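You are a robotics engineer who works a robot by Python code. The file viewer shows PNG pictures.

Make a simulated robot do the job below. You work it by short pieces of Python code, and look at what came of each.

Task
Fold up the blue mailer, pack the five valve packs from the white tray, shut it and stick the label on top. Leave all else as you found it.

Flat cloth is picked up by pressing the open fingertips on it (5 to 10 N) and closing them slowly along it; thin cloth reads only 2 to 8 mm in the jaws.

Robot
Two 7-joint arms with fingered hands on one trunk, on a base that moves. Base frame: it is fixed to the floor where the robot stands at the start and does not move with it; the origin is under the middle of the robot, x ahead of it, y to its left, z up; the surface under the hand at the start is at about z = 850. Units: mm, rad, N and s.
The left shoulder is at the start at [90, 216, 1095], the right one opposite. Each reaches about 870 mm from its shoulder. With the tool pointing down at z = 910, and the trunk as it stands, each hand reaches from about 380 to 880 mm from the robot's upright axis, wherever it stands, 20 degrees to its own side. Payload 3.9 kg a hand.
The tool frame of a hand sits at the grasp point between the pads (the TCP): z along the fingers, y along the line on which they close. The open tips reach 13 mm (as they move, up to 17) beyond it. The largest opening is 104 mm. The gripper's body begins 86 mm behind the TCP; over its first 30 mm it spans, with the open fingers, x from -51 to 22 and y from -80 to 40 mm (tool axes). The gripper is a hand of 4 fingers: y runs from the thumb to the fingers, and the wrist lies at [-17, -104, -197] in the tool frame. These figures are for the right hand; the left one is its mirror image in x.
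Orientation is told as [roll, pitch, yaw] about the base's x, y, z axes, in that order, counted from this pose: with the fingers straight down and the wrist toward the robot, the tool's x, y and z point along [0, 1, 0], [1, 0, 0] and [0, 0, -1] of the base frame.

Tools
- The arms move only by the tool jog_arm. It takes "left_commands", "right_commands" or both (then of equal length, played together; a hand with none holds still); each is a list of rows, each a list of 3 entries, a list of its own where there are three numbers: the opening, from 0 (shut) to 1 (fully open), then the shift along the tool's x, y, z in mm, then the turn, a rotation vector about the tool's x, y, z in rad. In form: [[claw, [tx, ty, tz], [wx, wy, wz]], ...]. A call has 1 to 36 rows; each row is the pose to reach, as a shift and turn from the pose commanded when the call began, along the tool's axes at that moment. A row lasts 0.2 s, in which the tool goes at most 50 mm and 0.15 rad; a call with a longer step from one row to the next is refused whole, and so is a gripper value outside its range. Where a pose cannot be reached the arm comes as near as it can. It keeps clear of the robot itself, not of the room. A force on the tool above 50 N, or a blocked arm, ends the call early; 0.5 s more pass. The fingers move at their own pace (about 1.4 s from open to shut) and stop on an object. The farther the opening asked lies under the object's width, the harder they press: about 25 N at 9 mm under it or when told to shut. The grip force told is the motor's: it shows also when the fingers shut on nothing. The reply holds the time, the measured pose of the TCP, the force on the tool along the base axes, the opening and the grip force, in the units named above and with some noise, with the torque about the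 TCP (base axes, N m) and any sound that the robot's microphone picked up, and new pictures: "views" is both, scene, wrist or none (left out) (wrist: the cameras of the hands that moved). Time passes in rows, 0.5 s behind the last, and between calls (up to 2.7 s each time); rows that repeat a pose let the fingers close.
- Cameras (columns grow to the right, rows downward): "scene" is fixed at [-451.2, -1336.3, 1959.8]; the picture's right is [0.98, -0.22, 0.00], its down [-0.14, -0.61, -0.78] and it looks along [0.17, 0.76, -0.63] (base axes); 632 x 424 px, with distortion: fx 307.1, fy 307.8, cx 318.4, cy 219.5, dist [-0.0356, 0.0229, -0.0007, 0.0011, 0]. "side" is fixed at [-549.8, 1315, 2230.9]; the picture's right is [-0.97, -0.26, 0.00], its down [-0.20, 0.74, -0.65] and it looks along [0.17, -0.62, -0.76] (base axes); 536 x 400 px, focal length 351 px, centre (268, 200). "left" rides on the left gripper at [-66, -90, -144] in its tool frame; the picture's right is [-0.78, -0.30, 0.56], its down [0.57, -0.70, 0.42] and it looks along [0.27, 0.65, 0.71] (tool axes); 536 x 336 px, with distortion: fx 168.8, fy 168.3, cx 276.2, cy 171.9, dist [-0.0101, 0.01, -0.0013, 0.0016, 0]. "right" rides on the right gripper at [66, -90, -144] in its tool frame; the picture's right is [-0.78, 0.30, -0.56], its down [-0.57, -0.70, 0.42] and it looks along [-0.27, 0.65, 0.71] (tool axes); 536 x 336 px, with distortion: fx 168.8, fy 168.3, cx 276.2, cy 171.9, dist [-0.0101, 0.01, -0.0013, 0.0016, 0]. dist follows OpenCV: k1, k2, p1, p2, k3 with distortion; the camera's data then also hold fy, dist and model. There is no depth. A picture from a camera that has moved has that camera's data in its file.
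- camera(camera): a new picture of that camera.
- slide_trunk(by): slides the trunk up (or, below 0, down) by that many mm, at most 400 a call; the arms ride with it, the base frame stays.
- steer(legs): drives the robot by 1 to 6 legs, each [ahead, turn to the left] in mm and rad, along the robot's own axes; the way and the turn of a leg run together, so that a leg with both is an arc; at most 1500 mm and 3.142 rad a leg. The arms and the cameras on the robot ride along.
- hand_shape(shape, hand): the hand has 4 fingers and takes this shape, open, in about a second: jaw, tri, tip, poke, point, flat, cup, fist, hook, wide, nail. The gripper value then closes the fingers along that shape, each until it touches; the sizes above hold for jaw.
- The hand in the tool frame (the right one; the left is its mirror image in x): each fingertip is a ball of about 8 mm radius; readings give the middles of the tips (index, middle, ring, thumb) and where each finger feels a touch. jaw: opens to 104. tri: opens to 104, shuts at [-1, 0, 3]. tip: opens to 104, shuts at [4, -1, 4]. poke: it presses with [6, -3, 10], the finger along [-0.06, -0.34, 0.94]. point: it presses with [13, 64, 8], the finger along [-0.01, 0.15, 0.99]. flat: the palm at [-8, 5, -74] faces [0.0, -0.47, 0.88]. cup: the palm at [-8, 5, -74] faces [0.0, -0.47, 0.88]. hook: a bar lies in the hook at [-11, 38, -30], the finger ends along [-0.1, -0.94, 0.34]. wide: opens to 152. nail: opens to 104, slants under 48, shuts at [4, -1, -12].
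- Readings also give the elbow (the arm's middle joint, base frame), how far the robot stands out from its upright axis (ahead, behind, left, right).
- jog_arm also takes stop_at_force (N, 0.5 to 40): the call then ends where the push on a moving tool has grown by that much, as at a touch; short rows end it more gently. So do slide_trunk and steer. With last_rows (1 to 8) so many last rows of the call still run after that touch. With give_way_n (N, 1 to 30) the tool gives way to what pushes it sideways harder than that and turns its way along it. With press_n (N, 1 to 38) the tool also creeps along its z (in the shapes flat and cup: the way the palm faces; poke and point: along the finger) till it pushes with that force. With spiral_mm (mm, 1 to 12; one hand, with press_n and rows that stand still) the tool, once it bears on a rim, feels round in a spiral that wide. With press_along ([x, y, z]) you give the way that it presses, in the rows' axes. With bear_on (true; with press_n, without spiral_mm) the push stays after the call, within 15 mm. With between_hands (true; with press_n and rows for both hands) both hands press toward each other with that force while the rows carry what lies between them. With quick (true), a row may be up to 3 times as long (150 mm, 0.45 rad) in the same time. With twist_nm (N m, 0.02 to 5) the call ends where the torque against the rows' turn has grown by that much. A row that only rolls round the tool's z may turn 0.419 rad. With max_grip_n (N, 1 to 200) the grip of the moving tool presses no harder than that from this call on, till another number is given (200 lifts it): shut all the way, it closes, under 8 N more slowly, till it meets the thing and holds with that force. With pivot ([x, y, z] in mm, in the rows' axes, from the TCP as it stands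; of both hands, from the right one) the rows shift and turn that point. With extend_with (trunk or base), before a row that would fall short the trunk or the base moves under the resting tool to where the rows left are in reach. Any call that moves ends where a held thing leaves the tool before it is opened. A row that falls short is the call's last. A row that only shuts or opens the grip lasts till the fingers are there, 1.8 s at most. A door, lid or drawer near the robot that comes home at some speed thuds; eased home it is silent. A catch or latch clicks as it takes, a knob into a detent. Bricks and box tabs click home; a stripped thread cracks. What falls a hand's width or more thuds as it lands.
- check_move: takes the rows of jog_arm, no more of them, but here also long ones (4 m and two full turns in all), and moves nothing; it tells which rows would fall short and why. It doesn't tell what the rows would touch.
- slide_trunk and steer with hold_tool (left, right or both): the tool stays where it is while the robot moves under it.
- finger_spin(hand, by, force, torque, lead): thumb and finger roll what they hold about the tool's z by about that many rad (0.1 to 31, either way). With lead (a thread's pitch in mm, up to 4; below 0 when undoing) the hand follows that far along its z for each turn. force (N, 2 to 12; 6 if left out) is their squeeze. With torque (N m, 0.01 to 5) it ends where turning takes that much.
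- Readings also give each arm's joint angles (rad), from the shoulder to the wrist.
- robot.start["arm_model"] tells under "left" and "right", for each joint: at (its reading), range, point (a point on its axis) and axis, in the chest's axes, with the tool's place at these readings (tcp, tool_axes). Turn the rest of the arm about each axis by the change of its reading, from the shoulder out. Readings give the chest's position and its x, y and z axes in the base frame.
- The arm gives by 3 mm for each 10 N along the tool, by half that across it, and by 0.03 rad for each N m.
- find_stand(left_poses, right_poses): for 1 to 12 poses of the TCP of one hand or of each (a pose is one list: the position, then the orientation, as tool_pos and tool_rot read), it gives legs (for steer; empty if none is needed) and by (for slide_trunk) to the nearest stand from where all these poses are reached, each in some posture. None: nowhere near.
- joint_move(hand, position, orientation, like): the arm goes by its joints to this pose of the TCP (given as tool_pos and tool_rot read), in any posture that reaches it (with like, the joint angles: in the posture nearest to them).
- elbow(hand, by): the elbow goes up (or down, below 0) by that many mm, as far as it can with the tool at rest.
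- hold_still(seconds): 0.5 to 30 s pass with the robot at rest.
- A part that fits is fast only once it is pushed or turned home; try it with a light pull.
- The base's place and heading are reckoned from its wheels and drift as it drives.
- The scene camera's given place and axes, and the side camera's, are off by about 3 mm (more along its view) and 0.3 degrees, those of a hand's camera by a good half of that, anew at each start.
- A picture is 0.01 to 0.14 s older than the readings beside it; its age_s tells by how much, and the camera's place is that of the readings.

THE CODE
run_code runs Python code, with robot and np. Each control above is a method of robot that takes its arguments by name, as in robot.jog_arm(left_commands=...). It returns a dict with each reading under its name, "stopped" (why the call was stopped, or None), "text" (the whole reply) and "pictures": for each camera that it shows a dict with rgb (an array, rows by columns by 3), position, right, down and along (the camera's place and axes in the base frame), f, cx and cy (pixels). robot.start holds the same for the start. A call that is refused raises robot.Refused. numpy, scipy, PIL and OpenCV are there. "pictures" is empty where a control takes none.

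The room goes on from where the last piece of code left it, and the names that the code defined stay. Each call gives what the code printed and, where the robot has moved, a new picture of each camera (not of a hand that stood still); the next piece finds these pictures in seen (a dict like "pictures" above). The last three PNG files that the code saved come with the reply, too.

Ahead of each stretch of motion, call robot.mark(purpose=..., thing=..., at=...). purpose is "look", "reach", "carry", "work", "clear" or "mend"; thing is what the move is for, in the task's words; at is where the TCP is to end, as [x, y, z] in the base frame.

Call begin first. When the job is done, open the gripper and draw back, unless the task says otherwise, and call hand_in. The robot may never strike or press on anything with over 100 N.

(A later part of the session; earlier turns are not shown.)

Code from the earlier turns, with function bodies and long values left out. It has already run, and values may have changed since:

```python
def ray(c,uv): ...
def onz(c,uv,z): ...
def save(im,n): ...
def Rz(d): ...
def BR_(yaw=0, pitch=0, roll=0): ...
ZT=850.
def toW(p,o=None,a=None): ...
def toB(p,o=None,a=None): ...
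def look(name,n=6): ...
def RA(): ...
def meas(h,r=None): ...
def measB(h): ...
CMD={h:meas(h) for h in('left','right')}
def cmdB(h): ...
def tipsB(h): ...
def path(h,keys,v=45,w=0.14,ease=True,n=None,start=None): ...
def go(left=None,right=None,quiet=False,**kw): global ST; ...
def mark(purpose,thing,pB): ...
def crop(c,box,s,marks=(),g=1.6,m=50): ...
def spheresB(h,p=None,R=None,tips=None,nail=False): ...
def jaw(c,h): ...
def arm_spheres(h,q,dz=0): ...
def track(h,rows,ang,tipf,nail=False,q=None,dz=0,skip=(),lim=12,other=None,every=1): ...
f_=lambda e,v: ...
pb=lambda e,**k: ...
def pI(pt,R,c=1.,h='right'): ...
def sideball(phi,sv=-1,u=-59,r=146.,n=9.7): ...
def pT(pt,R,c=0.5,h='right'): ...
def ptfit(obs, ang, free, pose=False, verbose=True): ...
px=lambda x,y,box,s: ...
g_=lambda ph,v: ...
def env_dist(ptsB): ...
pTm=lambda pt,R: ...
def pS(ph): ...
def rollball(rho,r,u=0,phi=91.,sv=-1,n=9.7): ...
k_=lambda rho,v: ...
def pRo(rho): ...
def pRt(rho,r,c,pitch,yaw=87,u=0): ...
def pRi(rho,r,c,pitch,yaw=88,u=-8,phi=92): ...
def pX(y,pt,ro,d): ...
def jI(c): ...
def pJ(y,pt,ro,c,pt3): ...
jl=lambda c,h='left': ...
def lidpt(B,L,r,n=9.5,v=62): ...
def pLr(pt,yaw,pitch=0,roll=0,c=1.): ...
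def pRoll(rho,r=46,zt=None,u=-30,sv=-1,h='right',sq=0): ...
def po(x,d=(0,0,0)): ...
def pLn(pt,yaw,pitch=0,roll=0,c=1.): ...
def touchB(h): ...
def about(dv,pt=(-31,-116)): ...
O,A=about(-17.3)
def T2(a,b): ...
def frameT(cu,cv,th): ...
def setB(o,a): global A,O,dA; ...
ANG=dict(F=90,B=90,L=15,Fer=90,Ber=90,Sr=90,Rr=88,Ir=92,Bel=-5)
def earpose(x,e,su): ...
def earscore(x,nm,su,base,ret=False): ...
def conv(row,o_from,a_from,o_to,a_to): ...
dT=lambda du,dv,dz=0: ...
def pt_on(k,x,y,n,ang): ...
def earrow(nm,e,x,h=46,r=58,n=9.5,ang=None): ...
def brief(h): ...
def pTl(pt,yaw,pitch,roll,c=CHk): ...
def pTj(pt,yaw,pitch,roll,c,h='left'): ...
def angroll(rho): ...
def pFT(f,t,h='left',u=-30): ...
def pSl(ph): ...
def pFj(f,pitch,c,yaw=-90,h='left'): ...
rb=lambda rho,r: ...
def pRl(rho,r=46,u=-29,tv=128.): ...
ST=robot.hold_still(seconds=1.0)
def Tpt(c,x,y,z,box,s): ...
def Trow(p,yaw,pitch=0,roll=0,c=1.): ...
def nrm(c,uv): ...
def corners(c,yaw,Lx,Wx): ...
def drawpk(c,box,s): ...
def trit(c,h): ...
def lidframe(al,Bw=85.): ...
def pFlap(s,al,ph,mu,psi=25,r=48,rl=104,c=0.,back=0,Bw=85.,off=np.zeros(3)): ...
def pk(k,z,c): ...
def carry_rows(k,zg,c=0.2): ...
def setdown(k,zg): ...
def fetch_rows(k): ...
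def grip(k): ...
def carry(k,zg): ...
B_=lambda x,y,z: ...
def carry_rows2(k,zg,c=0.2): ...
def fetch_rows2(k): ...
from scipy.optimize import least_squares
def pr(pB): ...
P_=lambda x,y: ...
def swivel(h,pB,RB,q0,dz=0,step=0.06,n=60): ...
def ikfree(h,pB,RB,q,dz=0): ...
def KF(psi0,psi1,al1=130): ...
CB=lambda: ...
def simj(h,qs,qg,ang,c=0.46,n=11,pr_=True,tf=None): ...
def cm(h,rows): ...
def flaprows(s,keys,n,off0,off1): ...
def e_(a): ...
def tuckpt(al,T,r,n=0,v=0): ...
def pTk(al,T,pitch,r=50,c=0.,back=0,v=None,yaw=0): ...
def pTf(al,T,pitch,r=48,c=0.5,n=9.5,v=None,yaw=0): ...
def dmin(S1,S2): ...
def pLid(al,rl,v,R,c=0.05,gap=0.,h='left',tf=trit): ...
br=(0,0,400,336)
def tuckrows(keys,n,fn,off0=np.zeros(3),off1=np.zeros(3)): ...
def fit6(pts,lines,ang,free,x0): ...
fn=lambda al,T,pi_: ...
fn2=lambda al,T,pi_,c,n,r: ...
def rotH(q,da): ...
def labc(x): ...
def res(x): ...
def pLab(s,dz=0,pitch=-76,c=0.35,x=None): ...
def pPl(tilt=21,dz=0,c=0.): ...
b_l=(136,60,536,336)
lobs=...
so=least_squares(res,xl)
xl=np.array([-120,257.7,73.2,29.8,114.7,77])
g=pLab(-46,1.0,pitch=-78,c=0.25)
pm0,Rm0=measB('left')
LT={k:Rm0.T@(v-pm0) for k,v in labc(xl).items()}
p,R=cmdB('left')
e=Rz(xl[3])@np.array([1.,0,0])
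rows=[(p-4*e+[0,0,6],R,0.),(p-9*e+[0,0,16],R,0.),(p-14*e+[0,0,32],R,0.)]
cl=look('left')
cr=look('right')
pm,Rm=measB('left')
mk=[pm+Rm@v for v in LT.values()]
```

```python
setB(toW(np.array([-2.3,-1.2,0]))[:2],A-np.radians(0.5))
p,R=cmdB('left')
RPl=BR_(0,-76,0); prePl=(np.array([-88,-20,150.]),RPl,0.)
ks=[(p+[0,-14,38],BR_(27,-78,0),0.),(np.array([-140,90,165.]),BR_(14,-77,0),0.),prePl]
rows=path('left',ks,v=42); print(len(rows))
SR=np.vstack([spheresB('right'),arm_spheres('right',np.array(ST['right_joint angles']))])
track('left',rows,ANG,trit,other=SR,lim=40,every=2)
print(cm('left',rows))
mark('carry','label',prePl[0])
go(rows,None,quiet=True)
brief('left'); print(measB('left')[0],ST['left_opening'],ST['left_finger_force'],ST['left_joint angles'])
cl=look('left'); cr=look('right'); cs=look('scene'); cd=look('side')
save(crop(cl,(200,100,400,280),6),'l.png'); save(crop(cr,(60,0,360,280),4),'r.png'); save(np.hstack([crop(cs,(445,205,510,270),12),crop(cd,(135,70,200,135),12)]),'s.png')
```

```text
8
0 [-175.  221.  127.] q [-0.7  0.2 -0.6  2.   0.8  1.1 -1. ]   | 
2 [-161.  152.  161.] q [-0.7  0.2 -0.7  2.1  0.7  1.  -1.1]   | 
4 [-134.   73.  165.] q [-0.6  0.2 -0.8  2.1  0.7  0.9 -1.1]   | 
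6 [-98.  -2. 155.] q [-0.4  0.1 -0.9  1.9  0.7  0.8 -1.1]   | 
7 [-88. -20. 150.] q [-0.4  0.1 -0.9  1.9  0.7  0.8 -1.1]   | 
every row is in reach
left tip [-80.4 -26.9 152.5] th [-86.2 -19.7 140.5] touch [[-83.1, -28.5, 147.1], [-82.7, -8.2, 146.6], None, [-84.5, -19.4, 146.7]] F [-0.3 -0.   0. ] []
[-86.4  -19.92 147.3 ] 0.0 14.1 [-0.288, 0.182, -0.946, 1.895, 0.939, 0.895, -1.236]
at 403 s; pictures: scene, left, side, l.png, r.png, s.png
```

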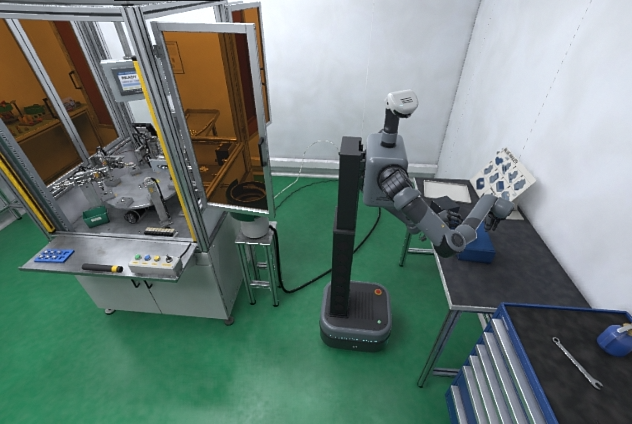

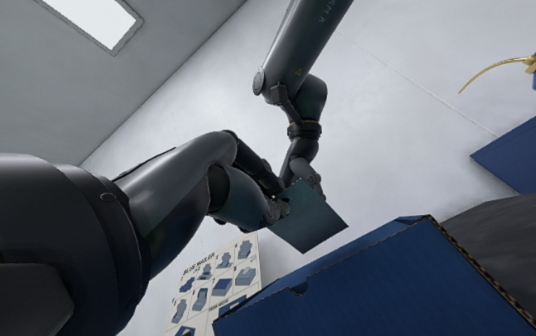

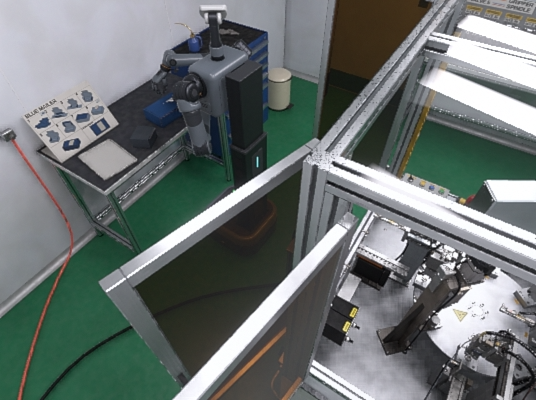

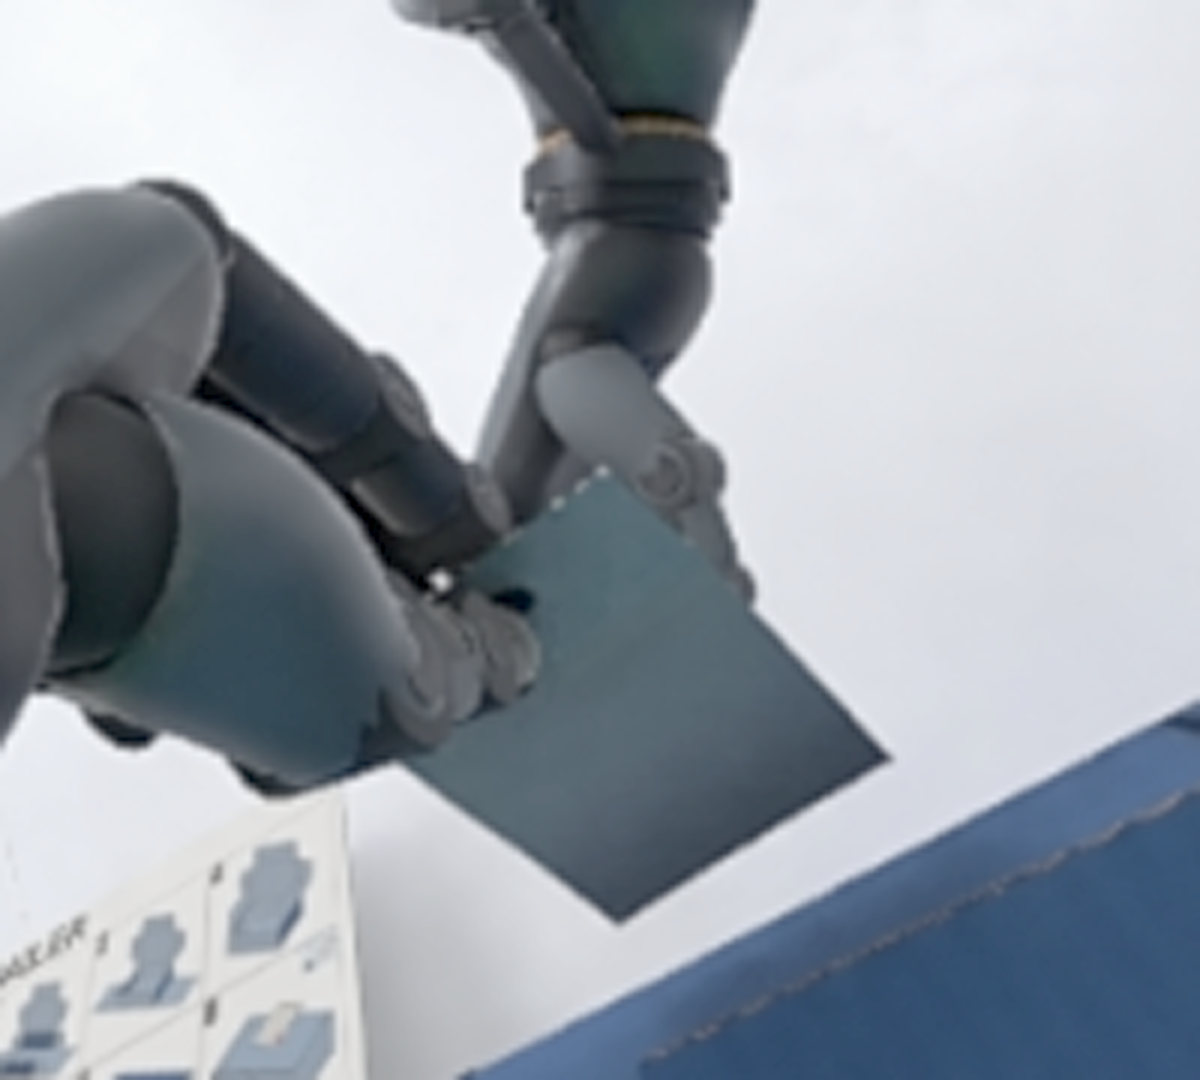

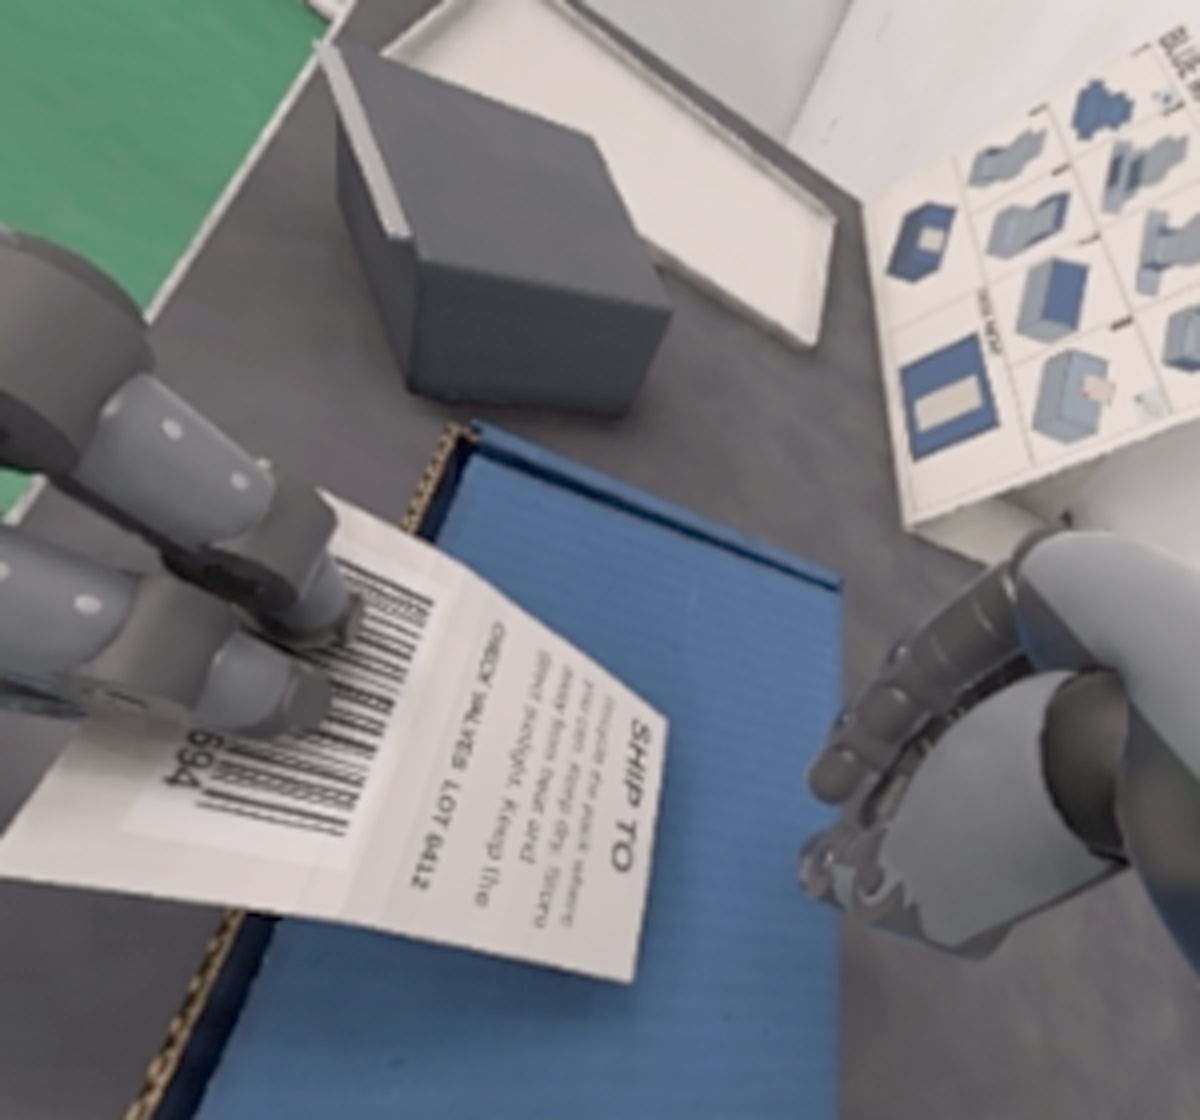

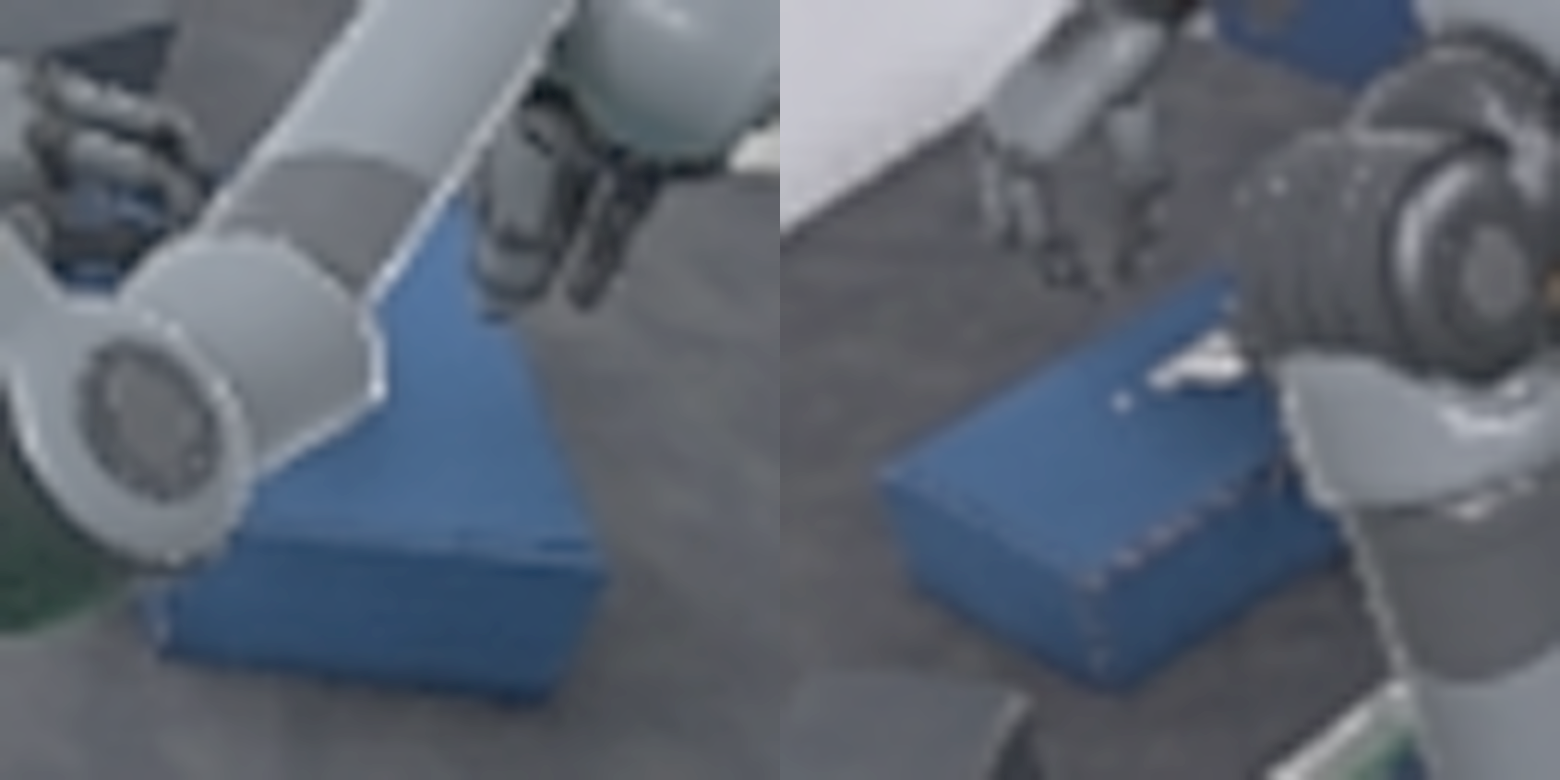

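```python
bL=(200,100,400,280); bR=(60,0,360,280)
def tri2(a,b):
    r1=ray(cl,[px(*a,bL,6)])[0]; r2=ray(cr,[px(*b,bR,4)])[0]; p1=np.array(cl['position']); p2=np.array(cr['position'])
    t=np.linalg.lstsq(np.c_[r1,-r2],p2-p1,rcond=None)[0]; A_=p1+t[0]*r1; B_=p2+t[1]*r2
    return toB((A_+B_)/2),np.linalg.norm(A_-B_)
Q={}
for k,a,b in(('BR',(892,759),(633,983)),('BL',(620,924),(668,716)),('FR',(605,468),(-20,874))):
    Q[k],er=tri2(a,b); print(k,Q[k].round(1),round(er,1))
print(np.linalg.norm(Q['BR']-Q['BL']),np.linalg.norm(Q['BR']-Q['FR']))
save(crop(cr,(30,100,260,280),6),'r.png')
```

```text
BR [  1.8 -59.3  98. ] 2.9
BL [ 1.5 16.5 95. ] 0.1
FR [-95.4 -57.5 153. ] 2.6
75.86509039698494 111.70371698121272
at 403 s; pictures: r.png
```

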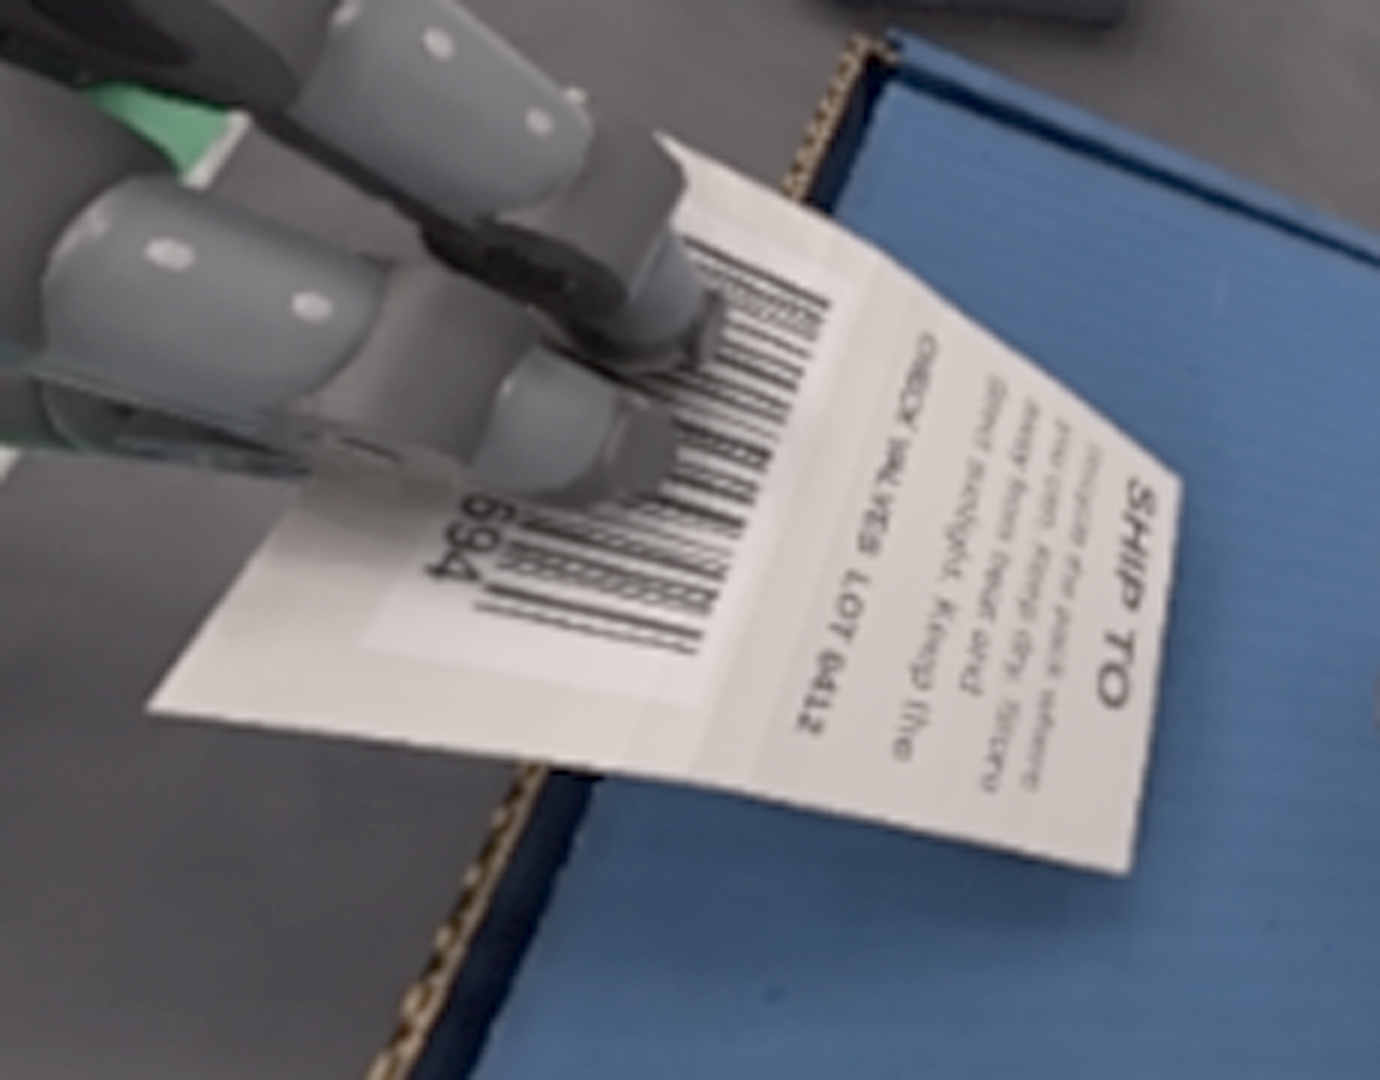

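```python
p,R=cmdB('left'); pm,Rm=measB('left'); err=p-pm; print(err)
Bk=np.array([57.3,-20,78.3]); cur=(Q['BR']+Q['BL'])/2; hinge=cur+76*e_(145); rel=pm-hinge
def lab_pose(beta,pitch,dz=0):
    Rr=BR_(0,pitch,0); return (Bk+76*e_(180-beta)+Rr@BR_(0,-76,0).T@rel+err*[0.5,1,0.7]+[0,0,dz],Rr,0.)
a=lab_pose(35,-76,9); a=(a[0]+[-10,0,0],a[1],0.)
rows=path('left',[a,lab_pose(35,-76,0)],n=4)+[lab_pose(30,-73.5),lab_pose(25,-70.5),lab_pose(21.5,-68)]
track('left',rows,ANG,trit,other=SR,lim=30,every=2)
mark('carry','label',rows[-1][0])
go(rows,None,quiet=True)
brief('left'); print(measB('left')[0],cmdB('left')[0],ST['left_opening'],ST['left_finger_force'])
cl=look('left'); cr=look('right')
TG=[[57.3,-58,78.3],[57.3,18,78.3],[-57.3,-58,77],[-57.3,18,77]]
save(crop(cl,bL,5,TG),'l.png'); save(crop(cr,(60,90,330,336),5,TG),'r.png')
```

```text
[-1.6  -0.08  2.7 ]
0 [-78. -20. 150.] q [-0.3  0.2 -0.9  1.9  1.   0.9 -1.2]   | 
2 [-39. -19. 138.] q [-0.2  0.1 -0.9  1.8  1.   0.9 -1.2]   | thumb/F:21 thumb/L:27 thumb/T:27
4 [-35. -19. 127.] q [-0.2  0.1 -0.9  1.8  1.   0.8 -1.2]   | thumb/F:11 thumb/L:17 thumb/T:17 thumb_tip/L:24 thumb_tip/T:28
6 [-39. -19. 119.] q [-0.3  0.1 -0.8  1.8  1.1  0.7 -1.3]   | thumb/F:10 thumb/L:14 thumb/T:14 thumb_tip/L:18 thumb_tip/T:21 thumb_tip/F:24
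left tip [-30.1 -26.4 122.8] th [-37.6 -19.2 111.7] touch [[-33.7, -27.6, 118.2], [-34.0, -8.5, 117.6], None, [-34.4, -19.0, 117.4]] F [-0.   0.6 -0.4] []
[-36.82 -19.39 118.5 ] [-38.74 -18.61 118.76] 0.0 14.4
at 405 s; pictures: scene, left, side, l.png, r.png
```

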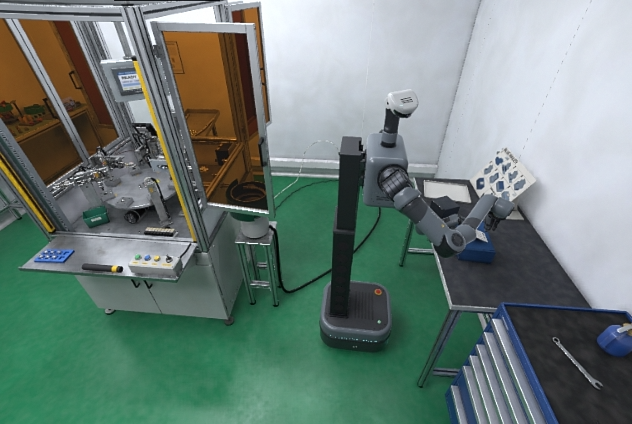

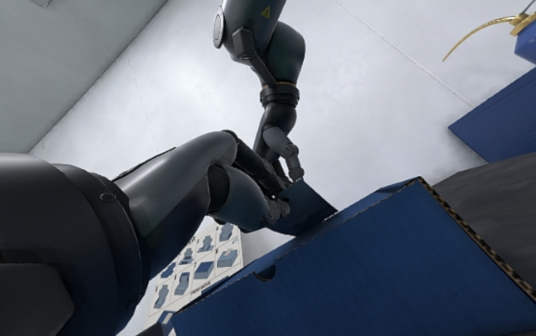

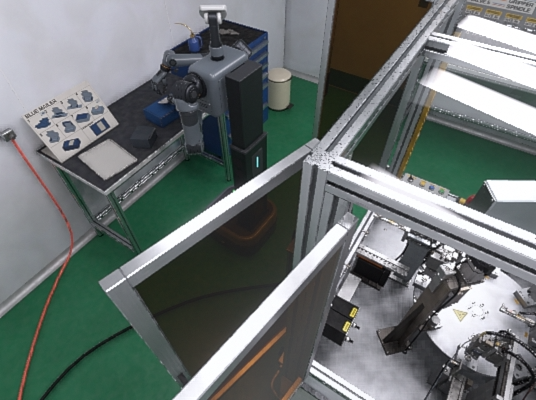

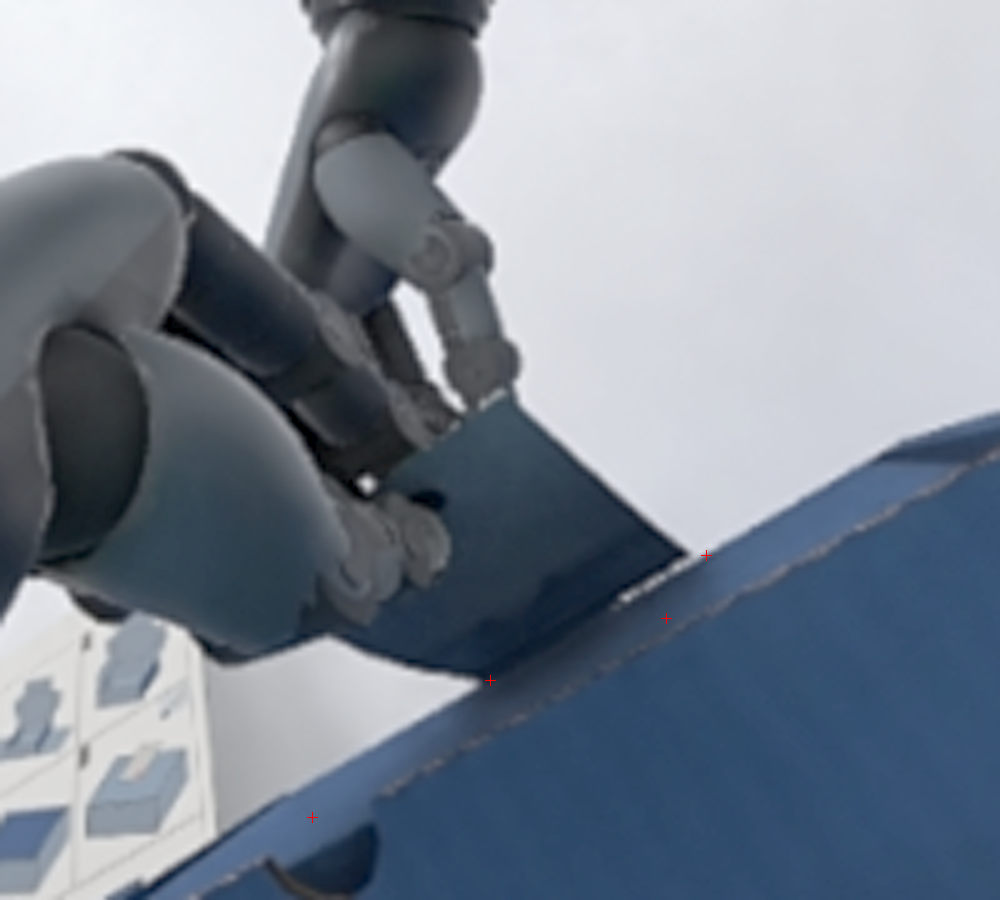

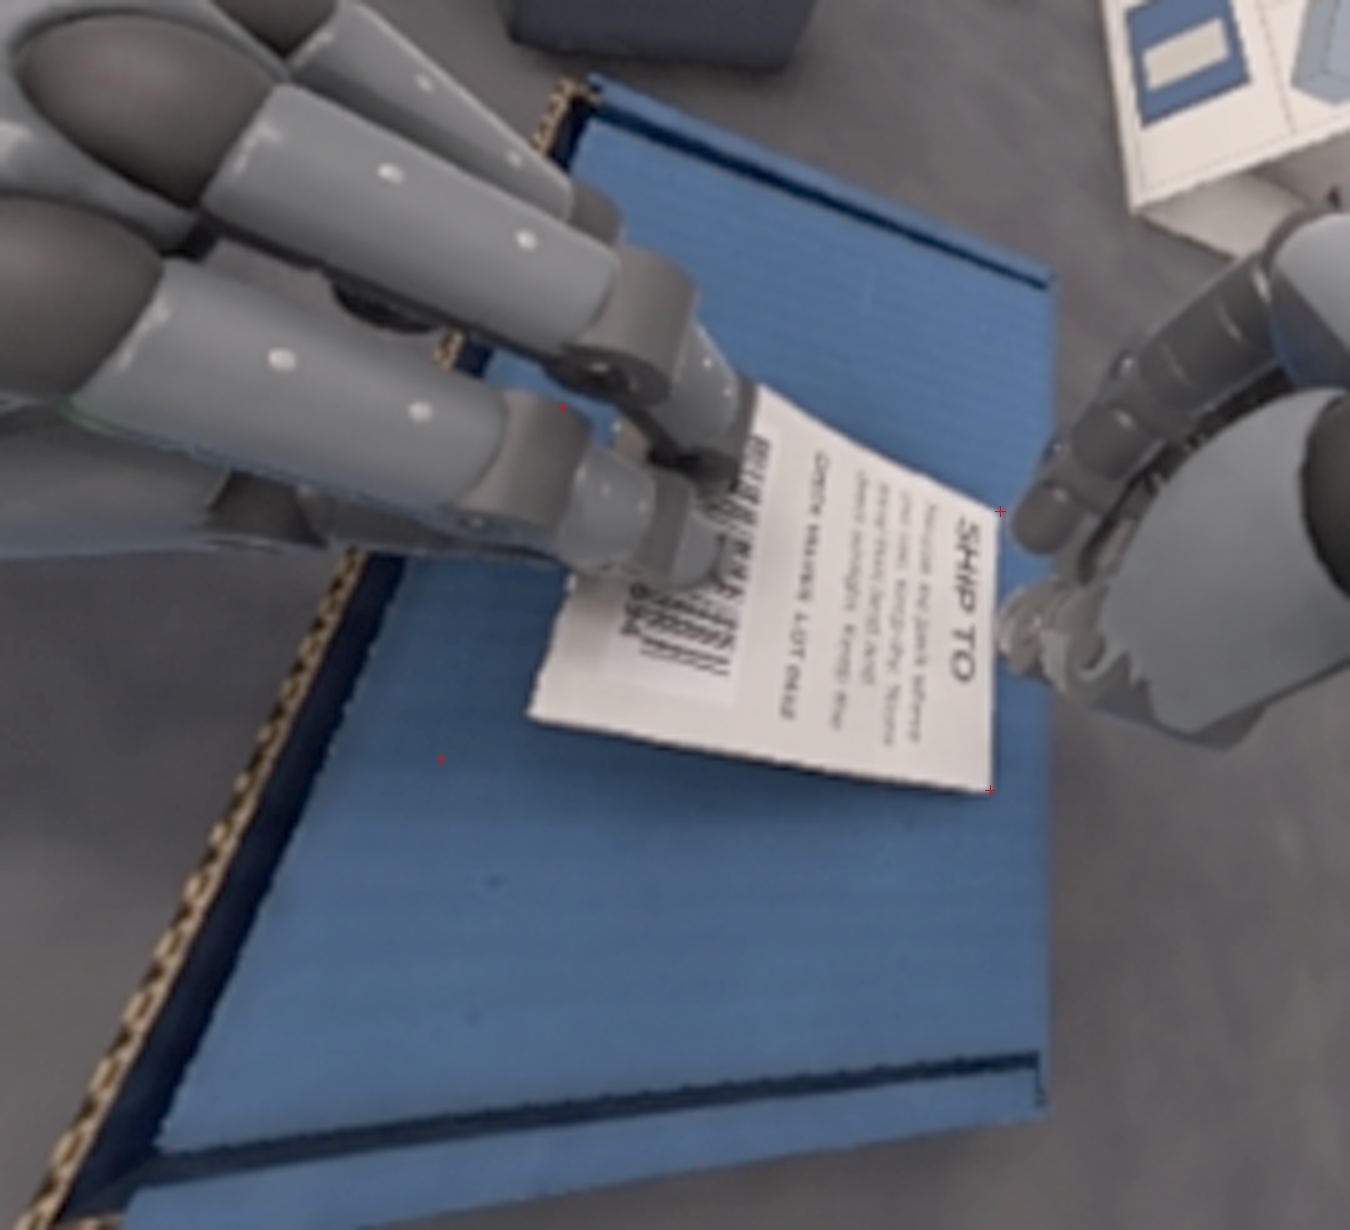

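```python
CMD['right']=meas('right'); p,R=cmdB('right')
RW=BR_(80,-1.5,3); cw=0.28
def pWipe(u,v,z,c=cw,R=None):
    R=RW if R is None else R; t=jaw(c,'right')[[0,3]]@R.T; return (np.array([u,v,z])-t.mean(0),R,c)
a=pWipe(44,-20,98); b=pWipe(44,-20,81.5)
print((a[0]+jaw(cw,'right')@RW.T).round(1))
SL=np.vstack([spheresB('left'),arm_spheres('left',np.array(ST['left_joint angles']))])
rows=path('right',[a],n=3); track('right',rows+[b],ANG,jaw,other=SL,lim=40,every=2)
mark('reach','label',a[0]); go(None,rows,quiet=True)
mark('work','label',b[0]); go(None,path('right',[b],n=3,ease=False),quiet=True,stop_at_force=7)
for h in('left','right'): brief(h)
print(tipsB('right').round(1))
cl=look('left'); cr=look('right')
save(crop(cl,bL,5,TG),'l.png'); save(crop(cr,(60,90,330,336),5,TG),'r.png')
```

```text
[[ 43.8   3.2  98.2]
 [ 62.9   0.1  96.9]
 [ 83.2  -3.5  99.8]
 [ 44.2 -43.2  97.8]]
0 [ 43. -21. 129.] q [ 0.8  0.7 -0.8  1.7  1.2 -1.1 -0.3]   | middle_tip/L:39 index_tip/L:40
2 [ 48. -20. 101.] q [ 0.8  0.6 -0.8  1.5  1.4 -1.1 -0.6]   | middle_tip/L:11 thumb_tip/L:12 index_tip/L:12 ring_tip/B:14 ring_tip/L:14 middle_tip/B:16 middle/L:23
3 [ 48. -20.  84.] q [ 0.8  0.6 -0.8  1.5  1.4 -1.1 -0.6]   | middle_tip/L:-6 thumb_tip/L:-5 index_tip/L:-4 ring_tip/B:-2 ring_tip/L:-2 middle/L:6 middle_tip/B:7
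STOP stopped in row 3 (right hand): the force on the tool changed by as much as was asked; the commanded pose now lies on the row's line, as far along as the tool got
left tip [-32.6 -27.8 122. ] th [-40.  -20.6 110.9] touch [[-36.3, -27.4, 117.1], [-36.3, -10.5, 116.8], None, [-36.9, -20.3, 116.9]] F [ 1.   0.2 -0.5] ["stopped in row 3 (right hand): the force on the tool changed by as much as was asked; the commanded pose now lies on the row's line, as far along as the tool got"]
right tip [42.2  5.2 87. ] th [ 42.3 -42.4  87.4] touch [None, None, None, [38.5, -45.7, 78.3]] F [ 0.2 -0.2  1. ] ["stopped in row 3 (right hand): the force on the tool changed by as much as was asked; the commanded pose now lies on the row's line, as far along as the tool got"]
[[ 42.2   5.2  87. ]
 [ 61.6   0.5  86.1]
 [ 82.   -2.   90.5]
 [ 42.3 -42.4  87.4]]
at 407 s; pictures: scene, right, side, l.png, r.png
```

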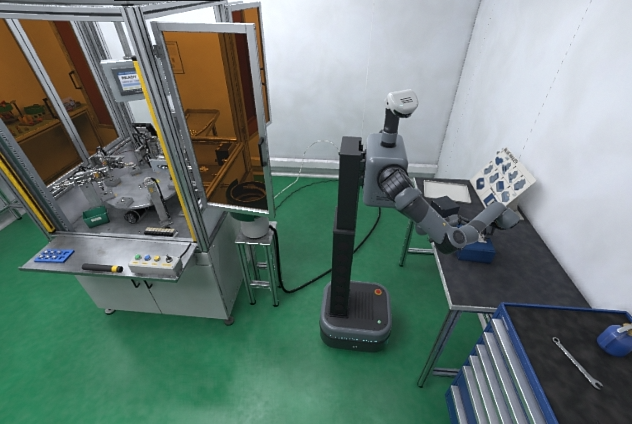

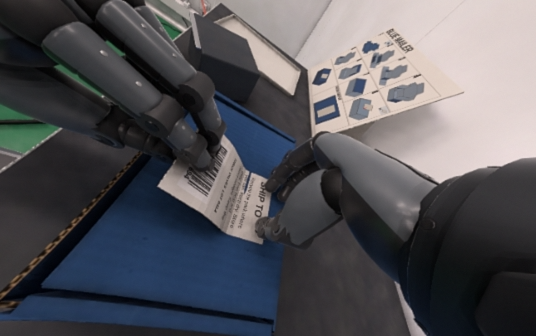

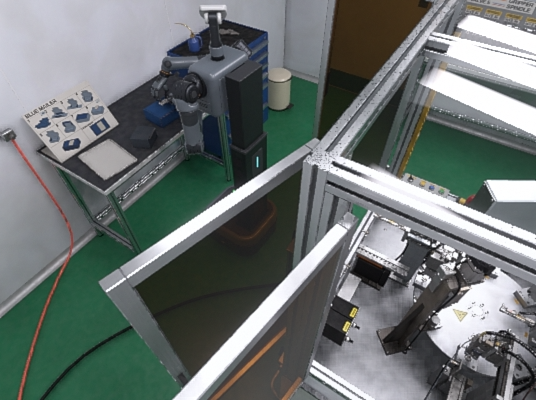

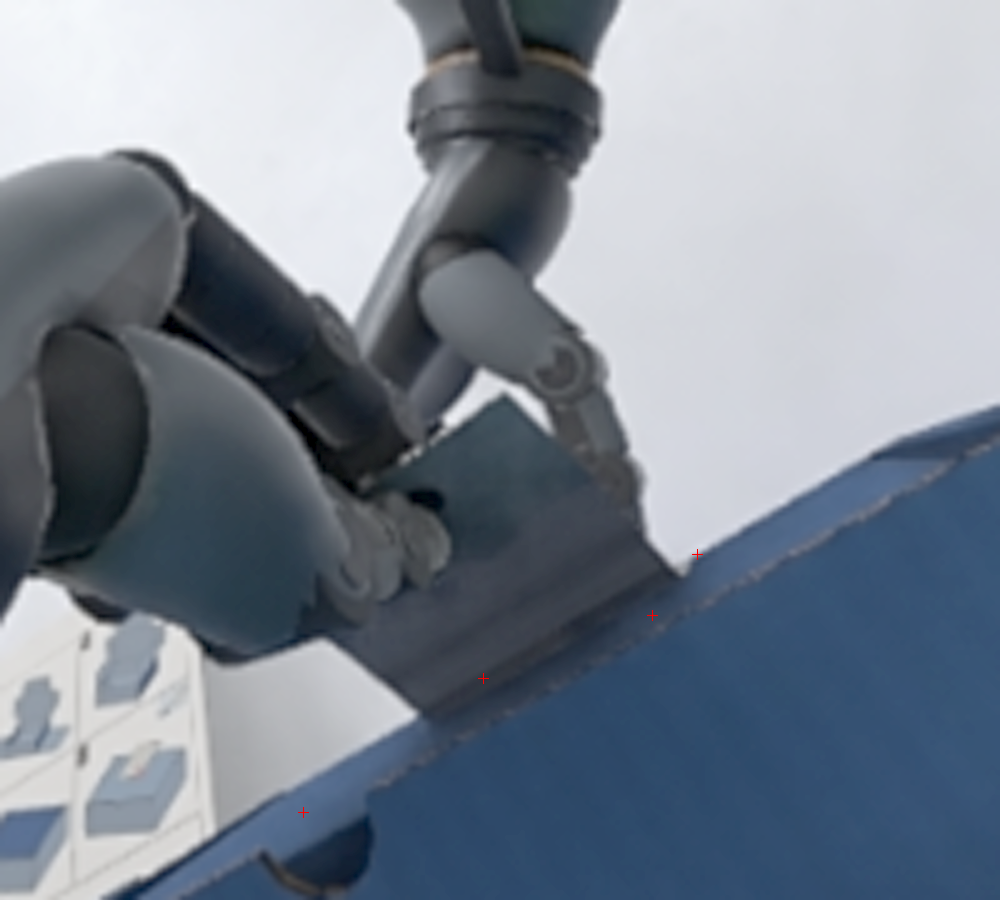

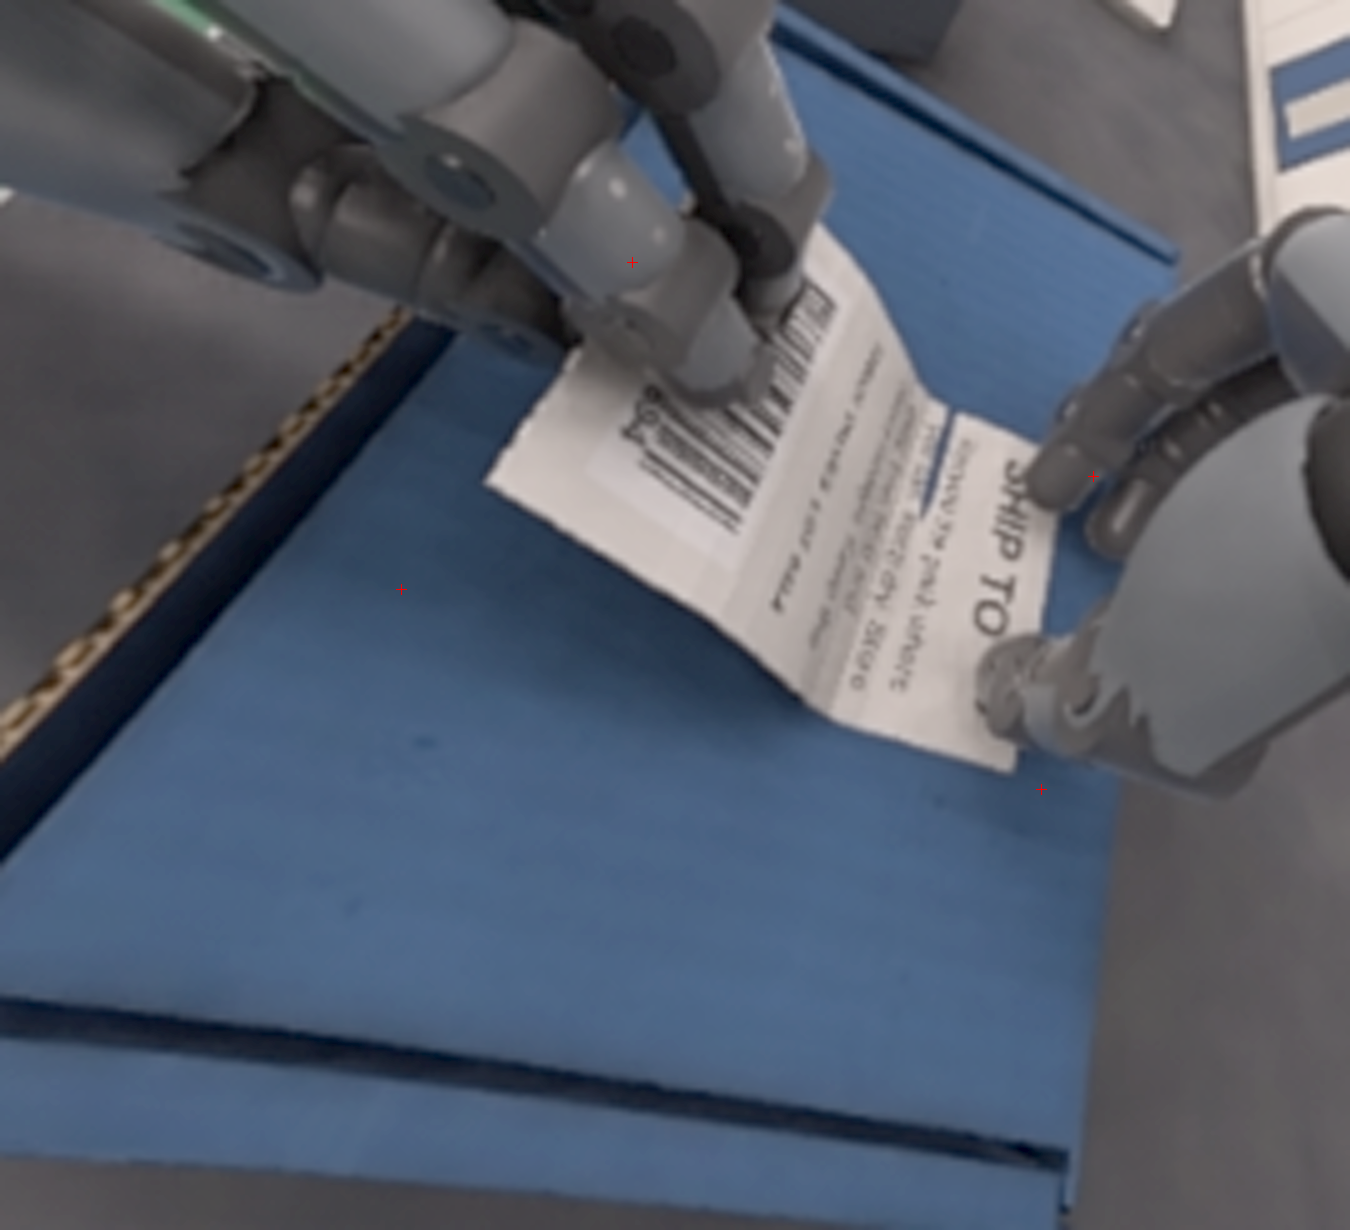

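```python
b5=(60,90,330,336)
for nm,q,z in(('BR',(1012,771),78.3),('back edge',(1055,520),78.3),('left edge',(960,413),78.3),('left edge',(1030,440),78.3),('right edge',(850,727),78.3),('lid BR',(1064,1152),78.3),('lid BL',(1172,262),78.3),('lid front',(250,590),76.5),('lid front',(5,862),76.5),('lid right',(5,997),77),('lid left',(790,45),77)):
    print(nm,toB(onz(cr,[px(*q,b5,5)],ZT+z))[0].round(1))
print(ST['text'])
```

```text
BR [ 50.1 -56.4  78.3]
back edge [49.1  1.4 78.3]
left edge [19.3 18.2 78.3]
left edge [38.4 19.9 78.3]
right edge [ 16.4 -57.7  78.3]
lid BR [  72.2 -111.6   78.3]
lid BL [ 73.2 111.4  78.3]
lid front [-73.3 -64.1  76.5]
lid front [-74.  -99.1  76.5]
lid right [ -65.1 -110.5   77. ]
lid left [-56.6 109.   77. ]
clock: 407.5
left_tool_pos: [531.2, -356.4, 967.7]
left_tool_rot: [-0.004, -1.192, -0.378]
left_force: [1.0, -0.2, -0.5]
left_torque: [0.0, 0.0, 0.04]
left_opening: 0.0
left_finger_force: 13.8
left_shape: tri
left_fingertips: [[-7.0, 6.5, 4.6], [11.3, 5.7, 4.3], [30.4, -4.6, -63.8], [0.2, -6.6, 1.8]]
left_touch: [[-6.6, 0.5, 3.0], [10.3, 0.3, 3.1], -, [0.5, 0.1, 2.5]]
left_joint angles: [-0.136, 0.192, -0.892, 1.843, 1.265, 0.843, -1.381]
left_elbow: [194.4, 55.8, 1017.9]
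right_tool_pos: [611.8, -387.5, 941.2]
right_tool_rot: [0.053, -0.018, 1.015]
right_force: [0.1, -0.3, 1.0]
right_torque: [-0.01, 0.02, -0.03]
right_opening: 29.9
right_finger_force: 0.0
right_shape: jaw
right_fingertips: [[8.9, 23.5, 5.1], [-11.1, 22.2, 4.9], [-31.3, 23.3, -0.5], [0.6, -23.4, 3.4]]
right_touch: [-, -, -, [3.3, -27.4, 12.6]]
right_joint angles: [0.801, 0.586, -0.838, 1.48, 1.377, -1.087, -0.6]
right_elbow: [238.7, -586.1, 1155.3]
right joints allow a turn about the tool's z of: [2.793, -1.047]
trunk travel left (down, up): [-759.0, 181.0]
robot x, y, heading: [59.3, -168.6, -0.34]
stands out: [649.0, 241.0, 321.0, 412.0]
chest position: [63.2, -168.4, 1304.9]
chest axes: [[0.943, -0.3327, 0.0001], [0.3327, 0.943, 0.0001], [-0.0001, -0.0001, 1.0]]
stops so far: 2, the hardest at 52 N
stopped in row 3 (right hand): the force on the tool changed by as much as was asked; the commanded pose now lies on the row's line, as far along as the tool got
at 407 s; pictures: none, as the robot has not moved
```

```python
pl,Rl_=cmdB('left'); pr_,Rr_=cmdB('right'); print(pl,pr_)
mark('mend','label',pl+[7,0,-3])
go([(pl+[2,0,-1],Rl_,0.),(pl+[7,0,-3],Rl_,0.)],[(pr_+[0,0,4],Rr_,cw)]*2,quiet=True)
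for h in('left','right'): brief(h)
cl=look('left'); cr=look('right')
save(crop(cl,bL,5,TG),'l.png'); save(crop(cr,b5,5,TG),'r.png')
```

```text
[-38.74 -18.61 118.76] [ 47.12 -19.6   91.2 ]
left tip [-23.4 -26.7 119.2] th [-30.9 -19.5 108.1] touch [[-27.0, -27.0, 114.5], [-26.9, -9.3, 114.7], None, [-26.7, -19.4, 112.9]] F [-0.2  0.5  0.5] []
right tip [42.1  4.  91. ] th [ 42.3 -43.6  91.4] touch [] F [ 0.3 -0.3 -0.3] []
at 408 s; pictures: scene, right, left, side, l.png, r.png
```

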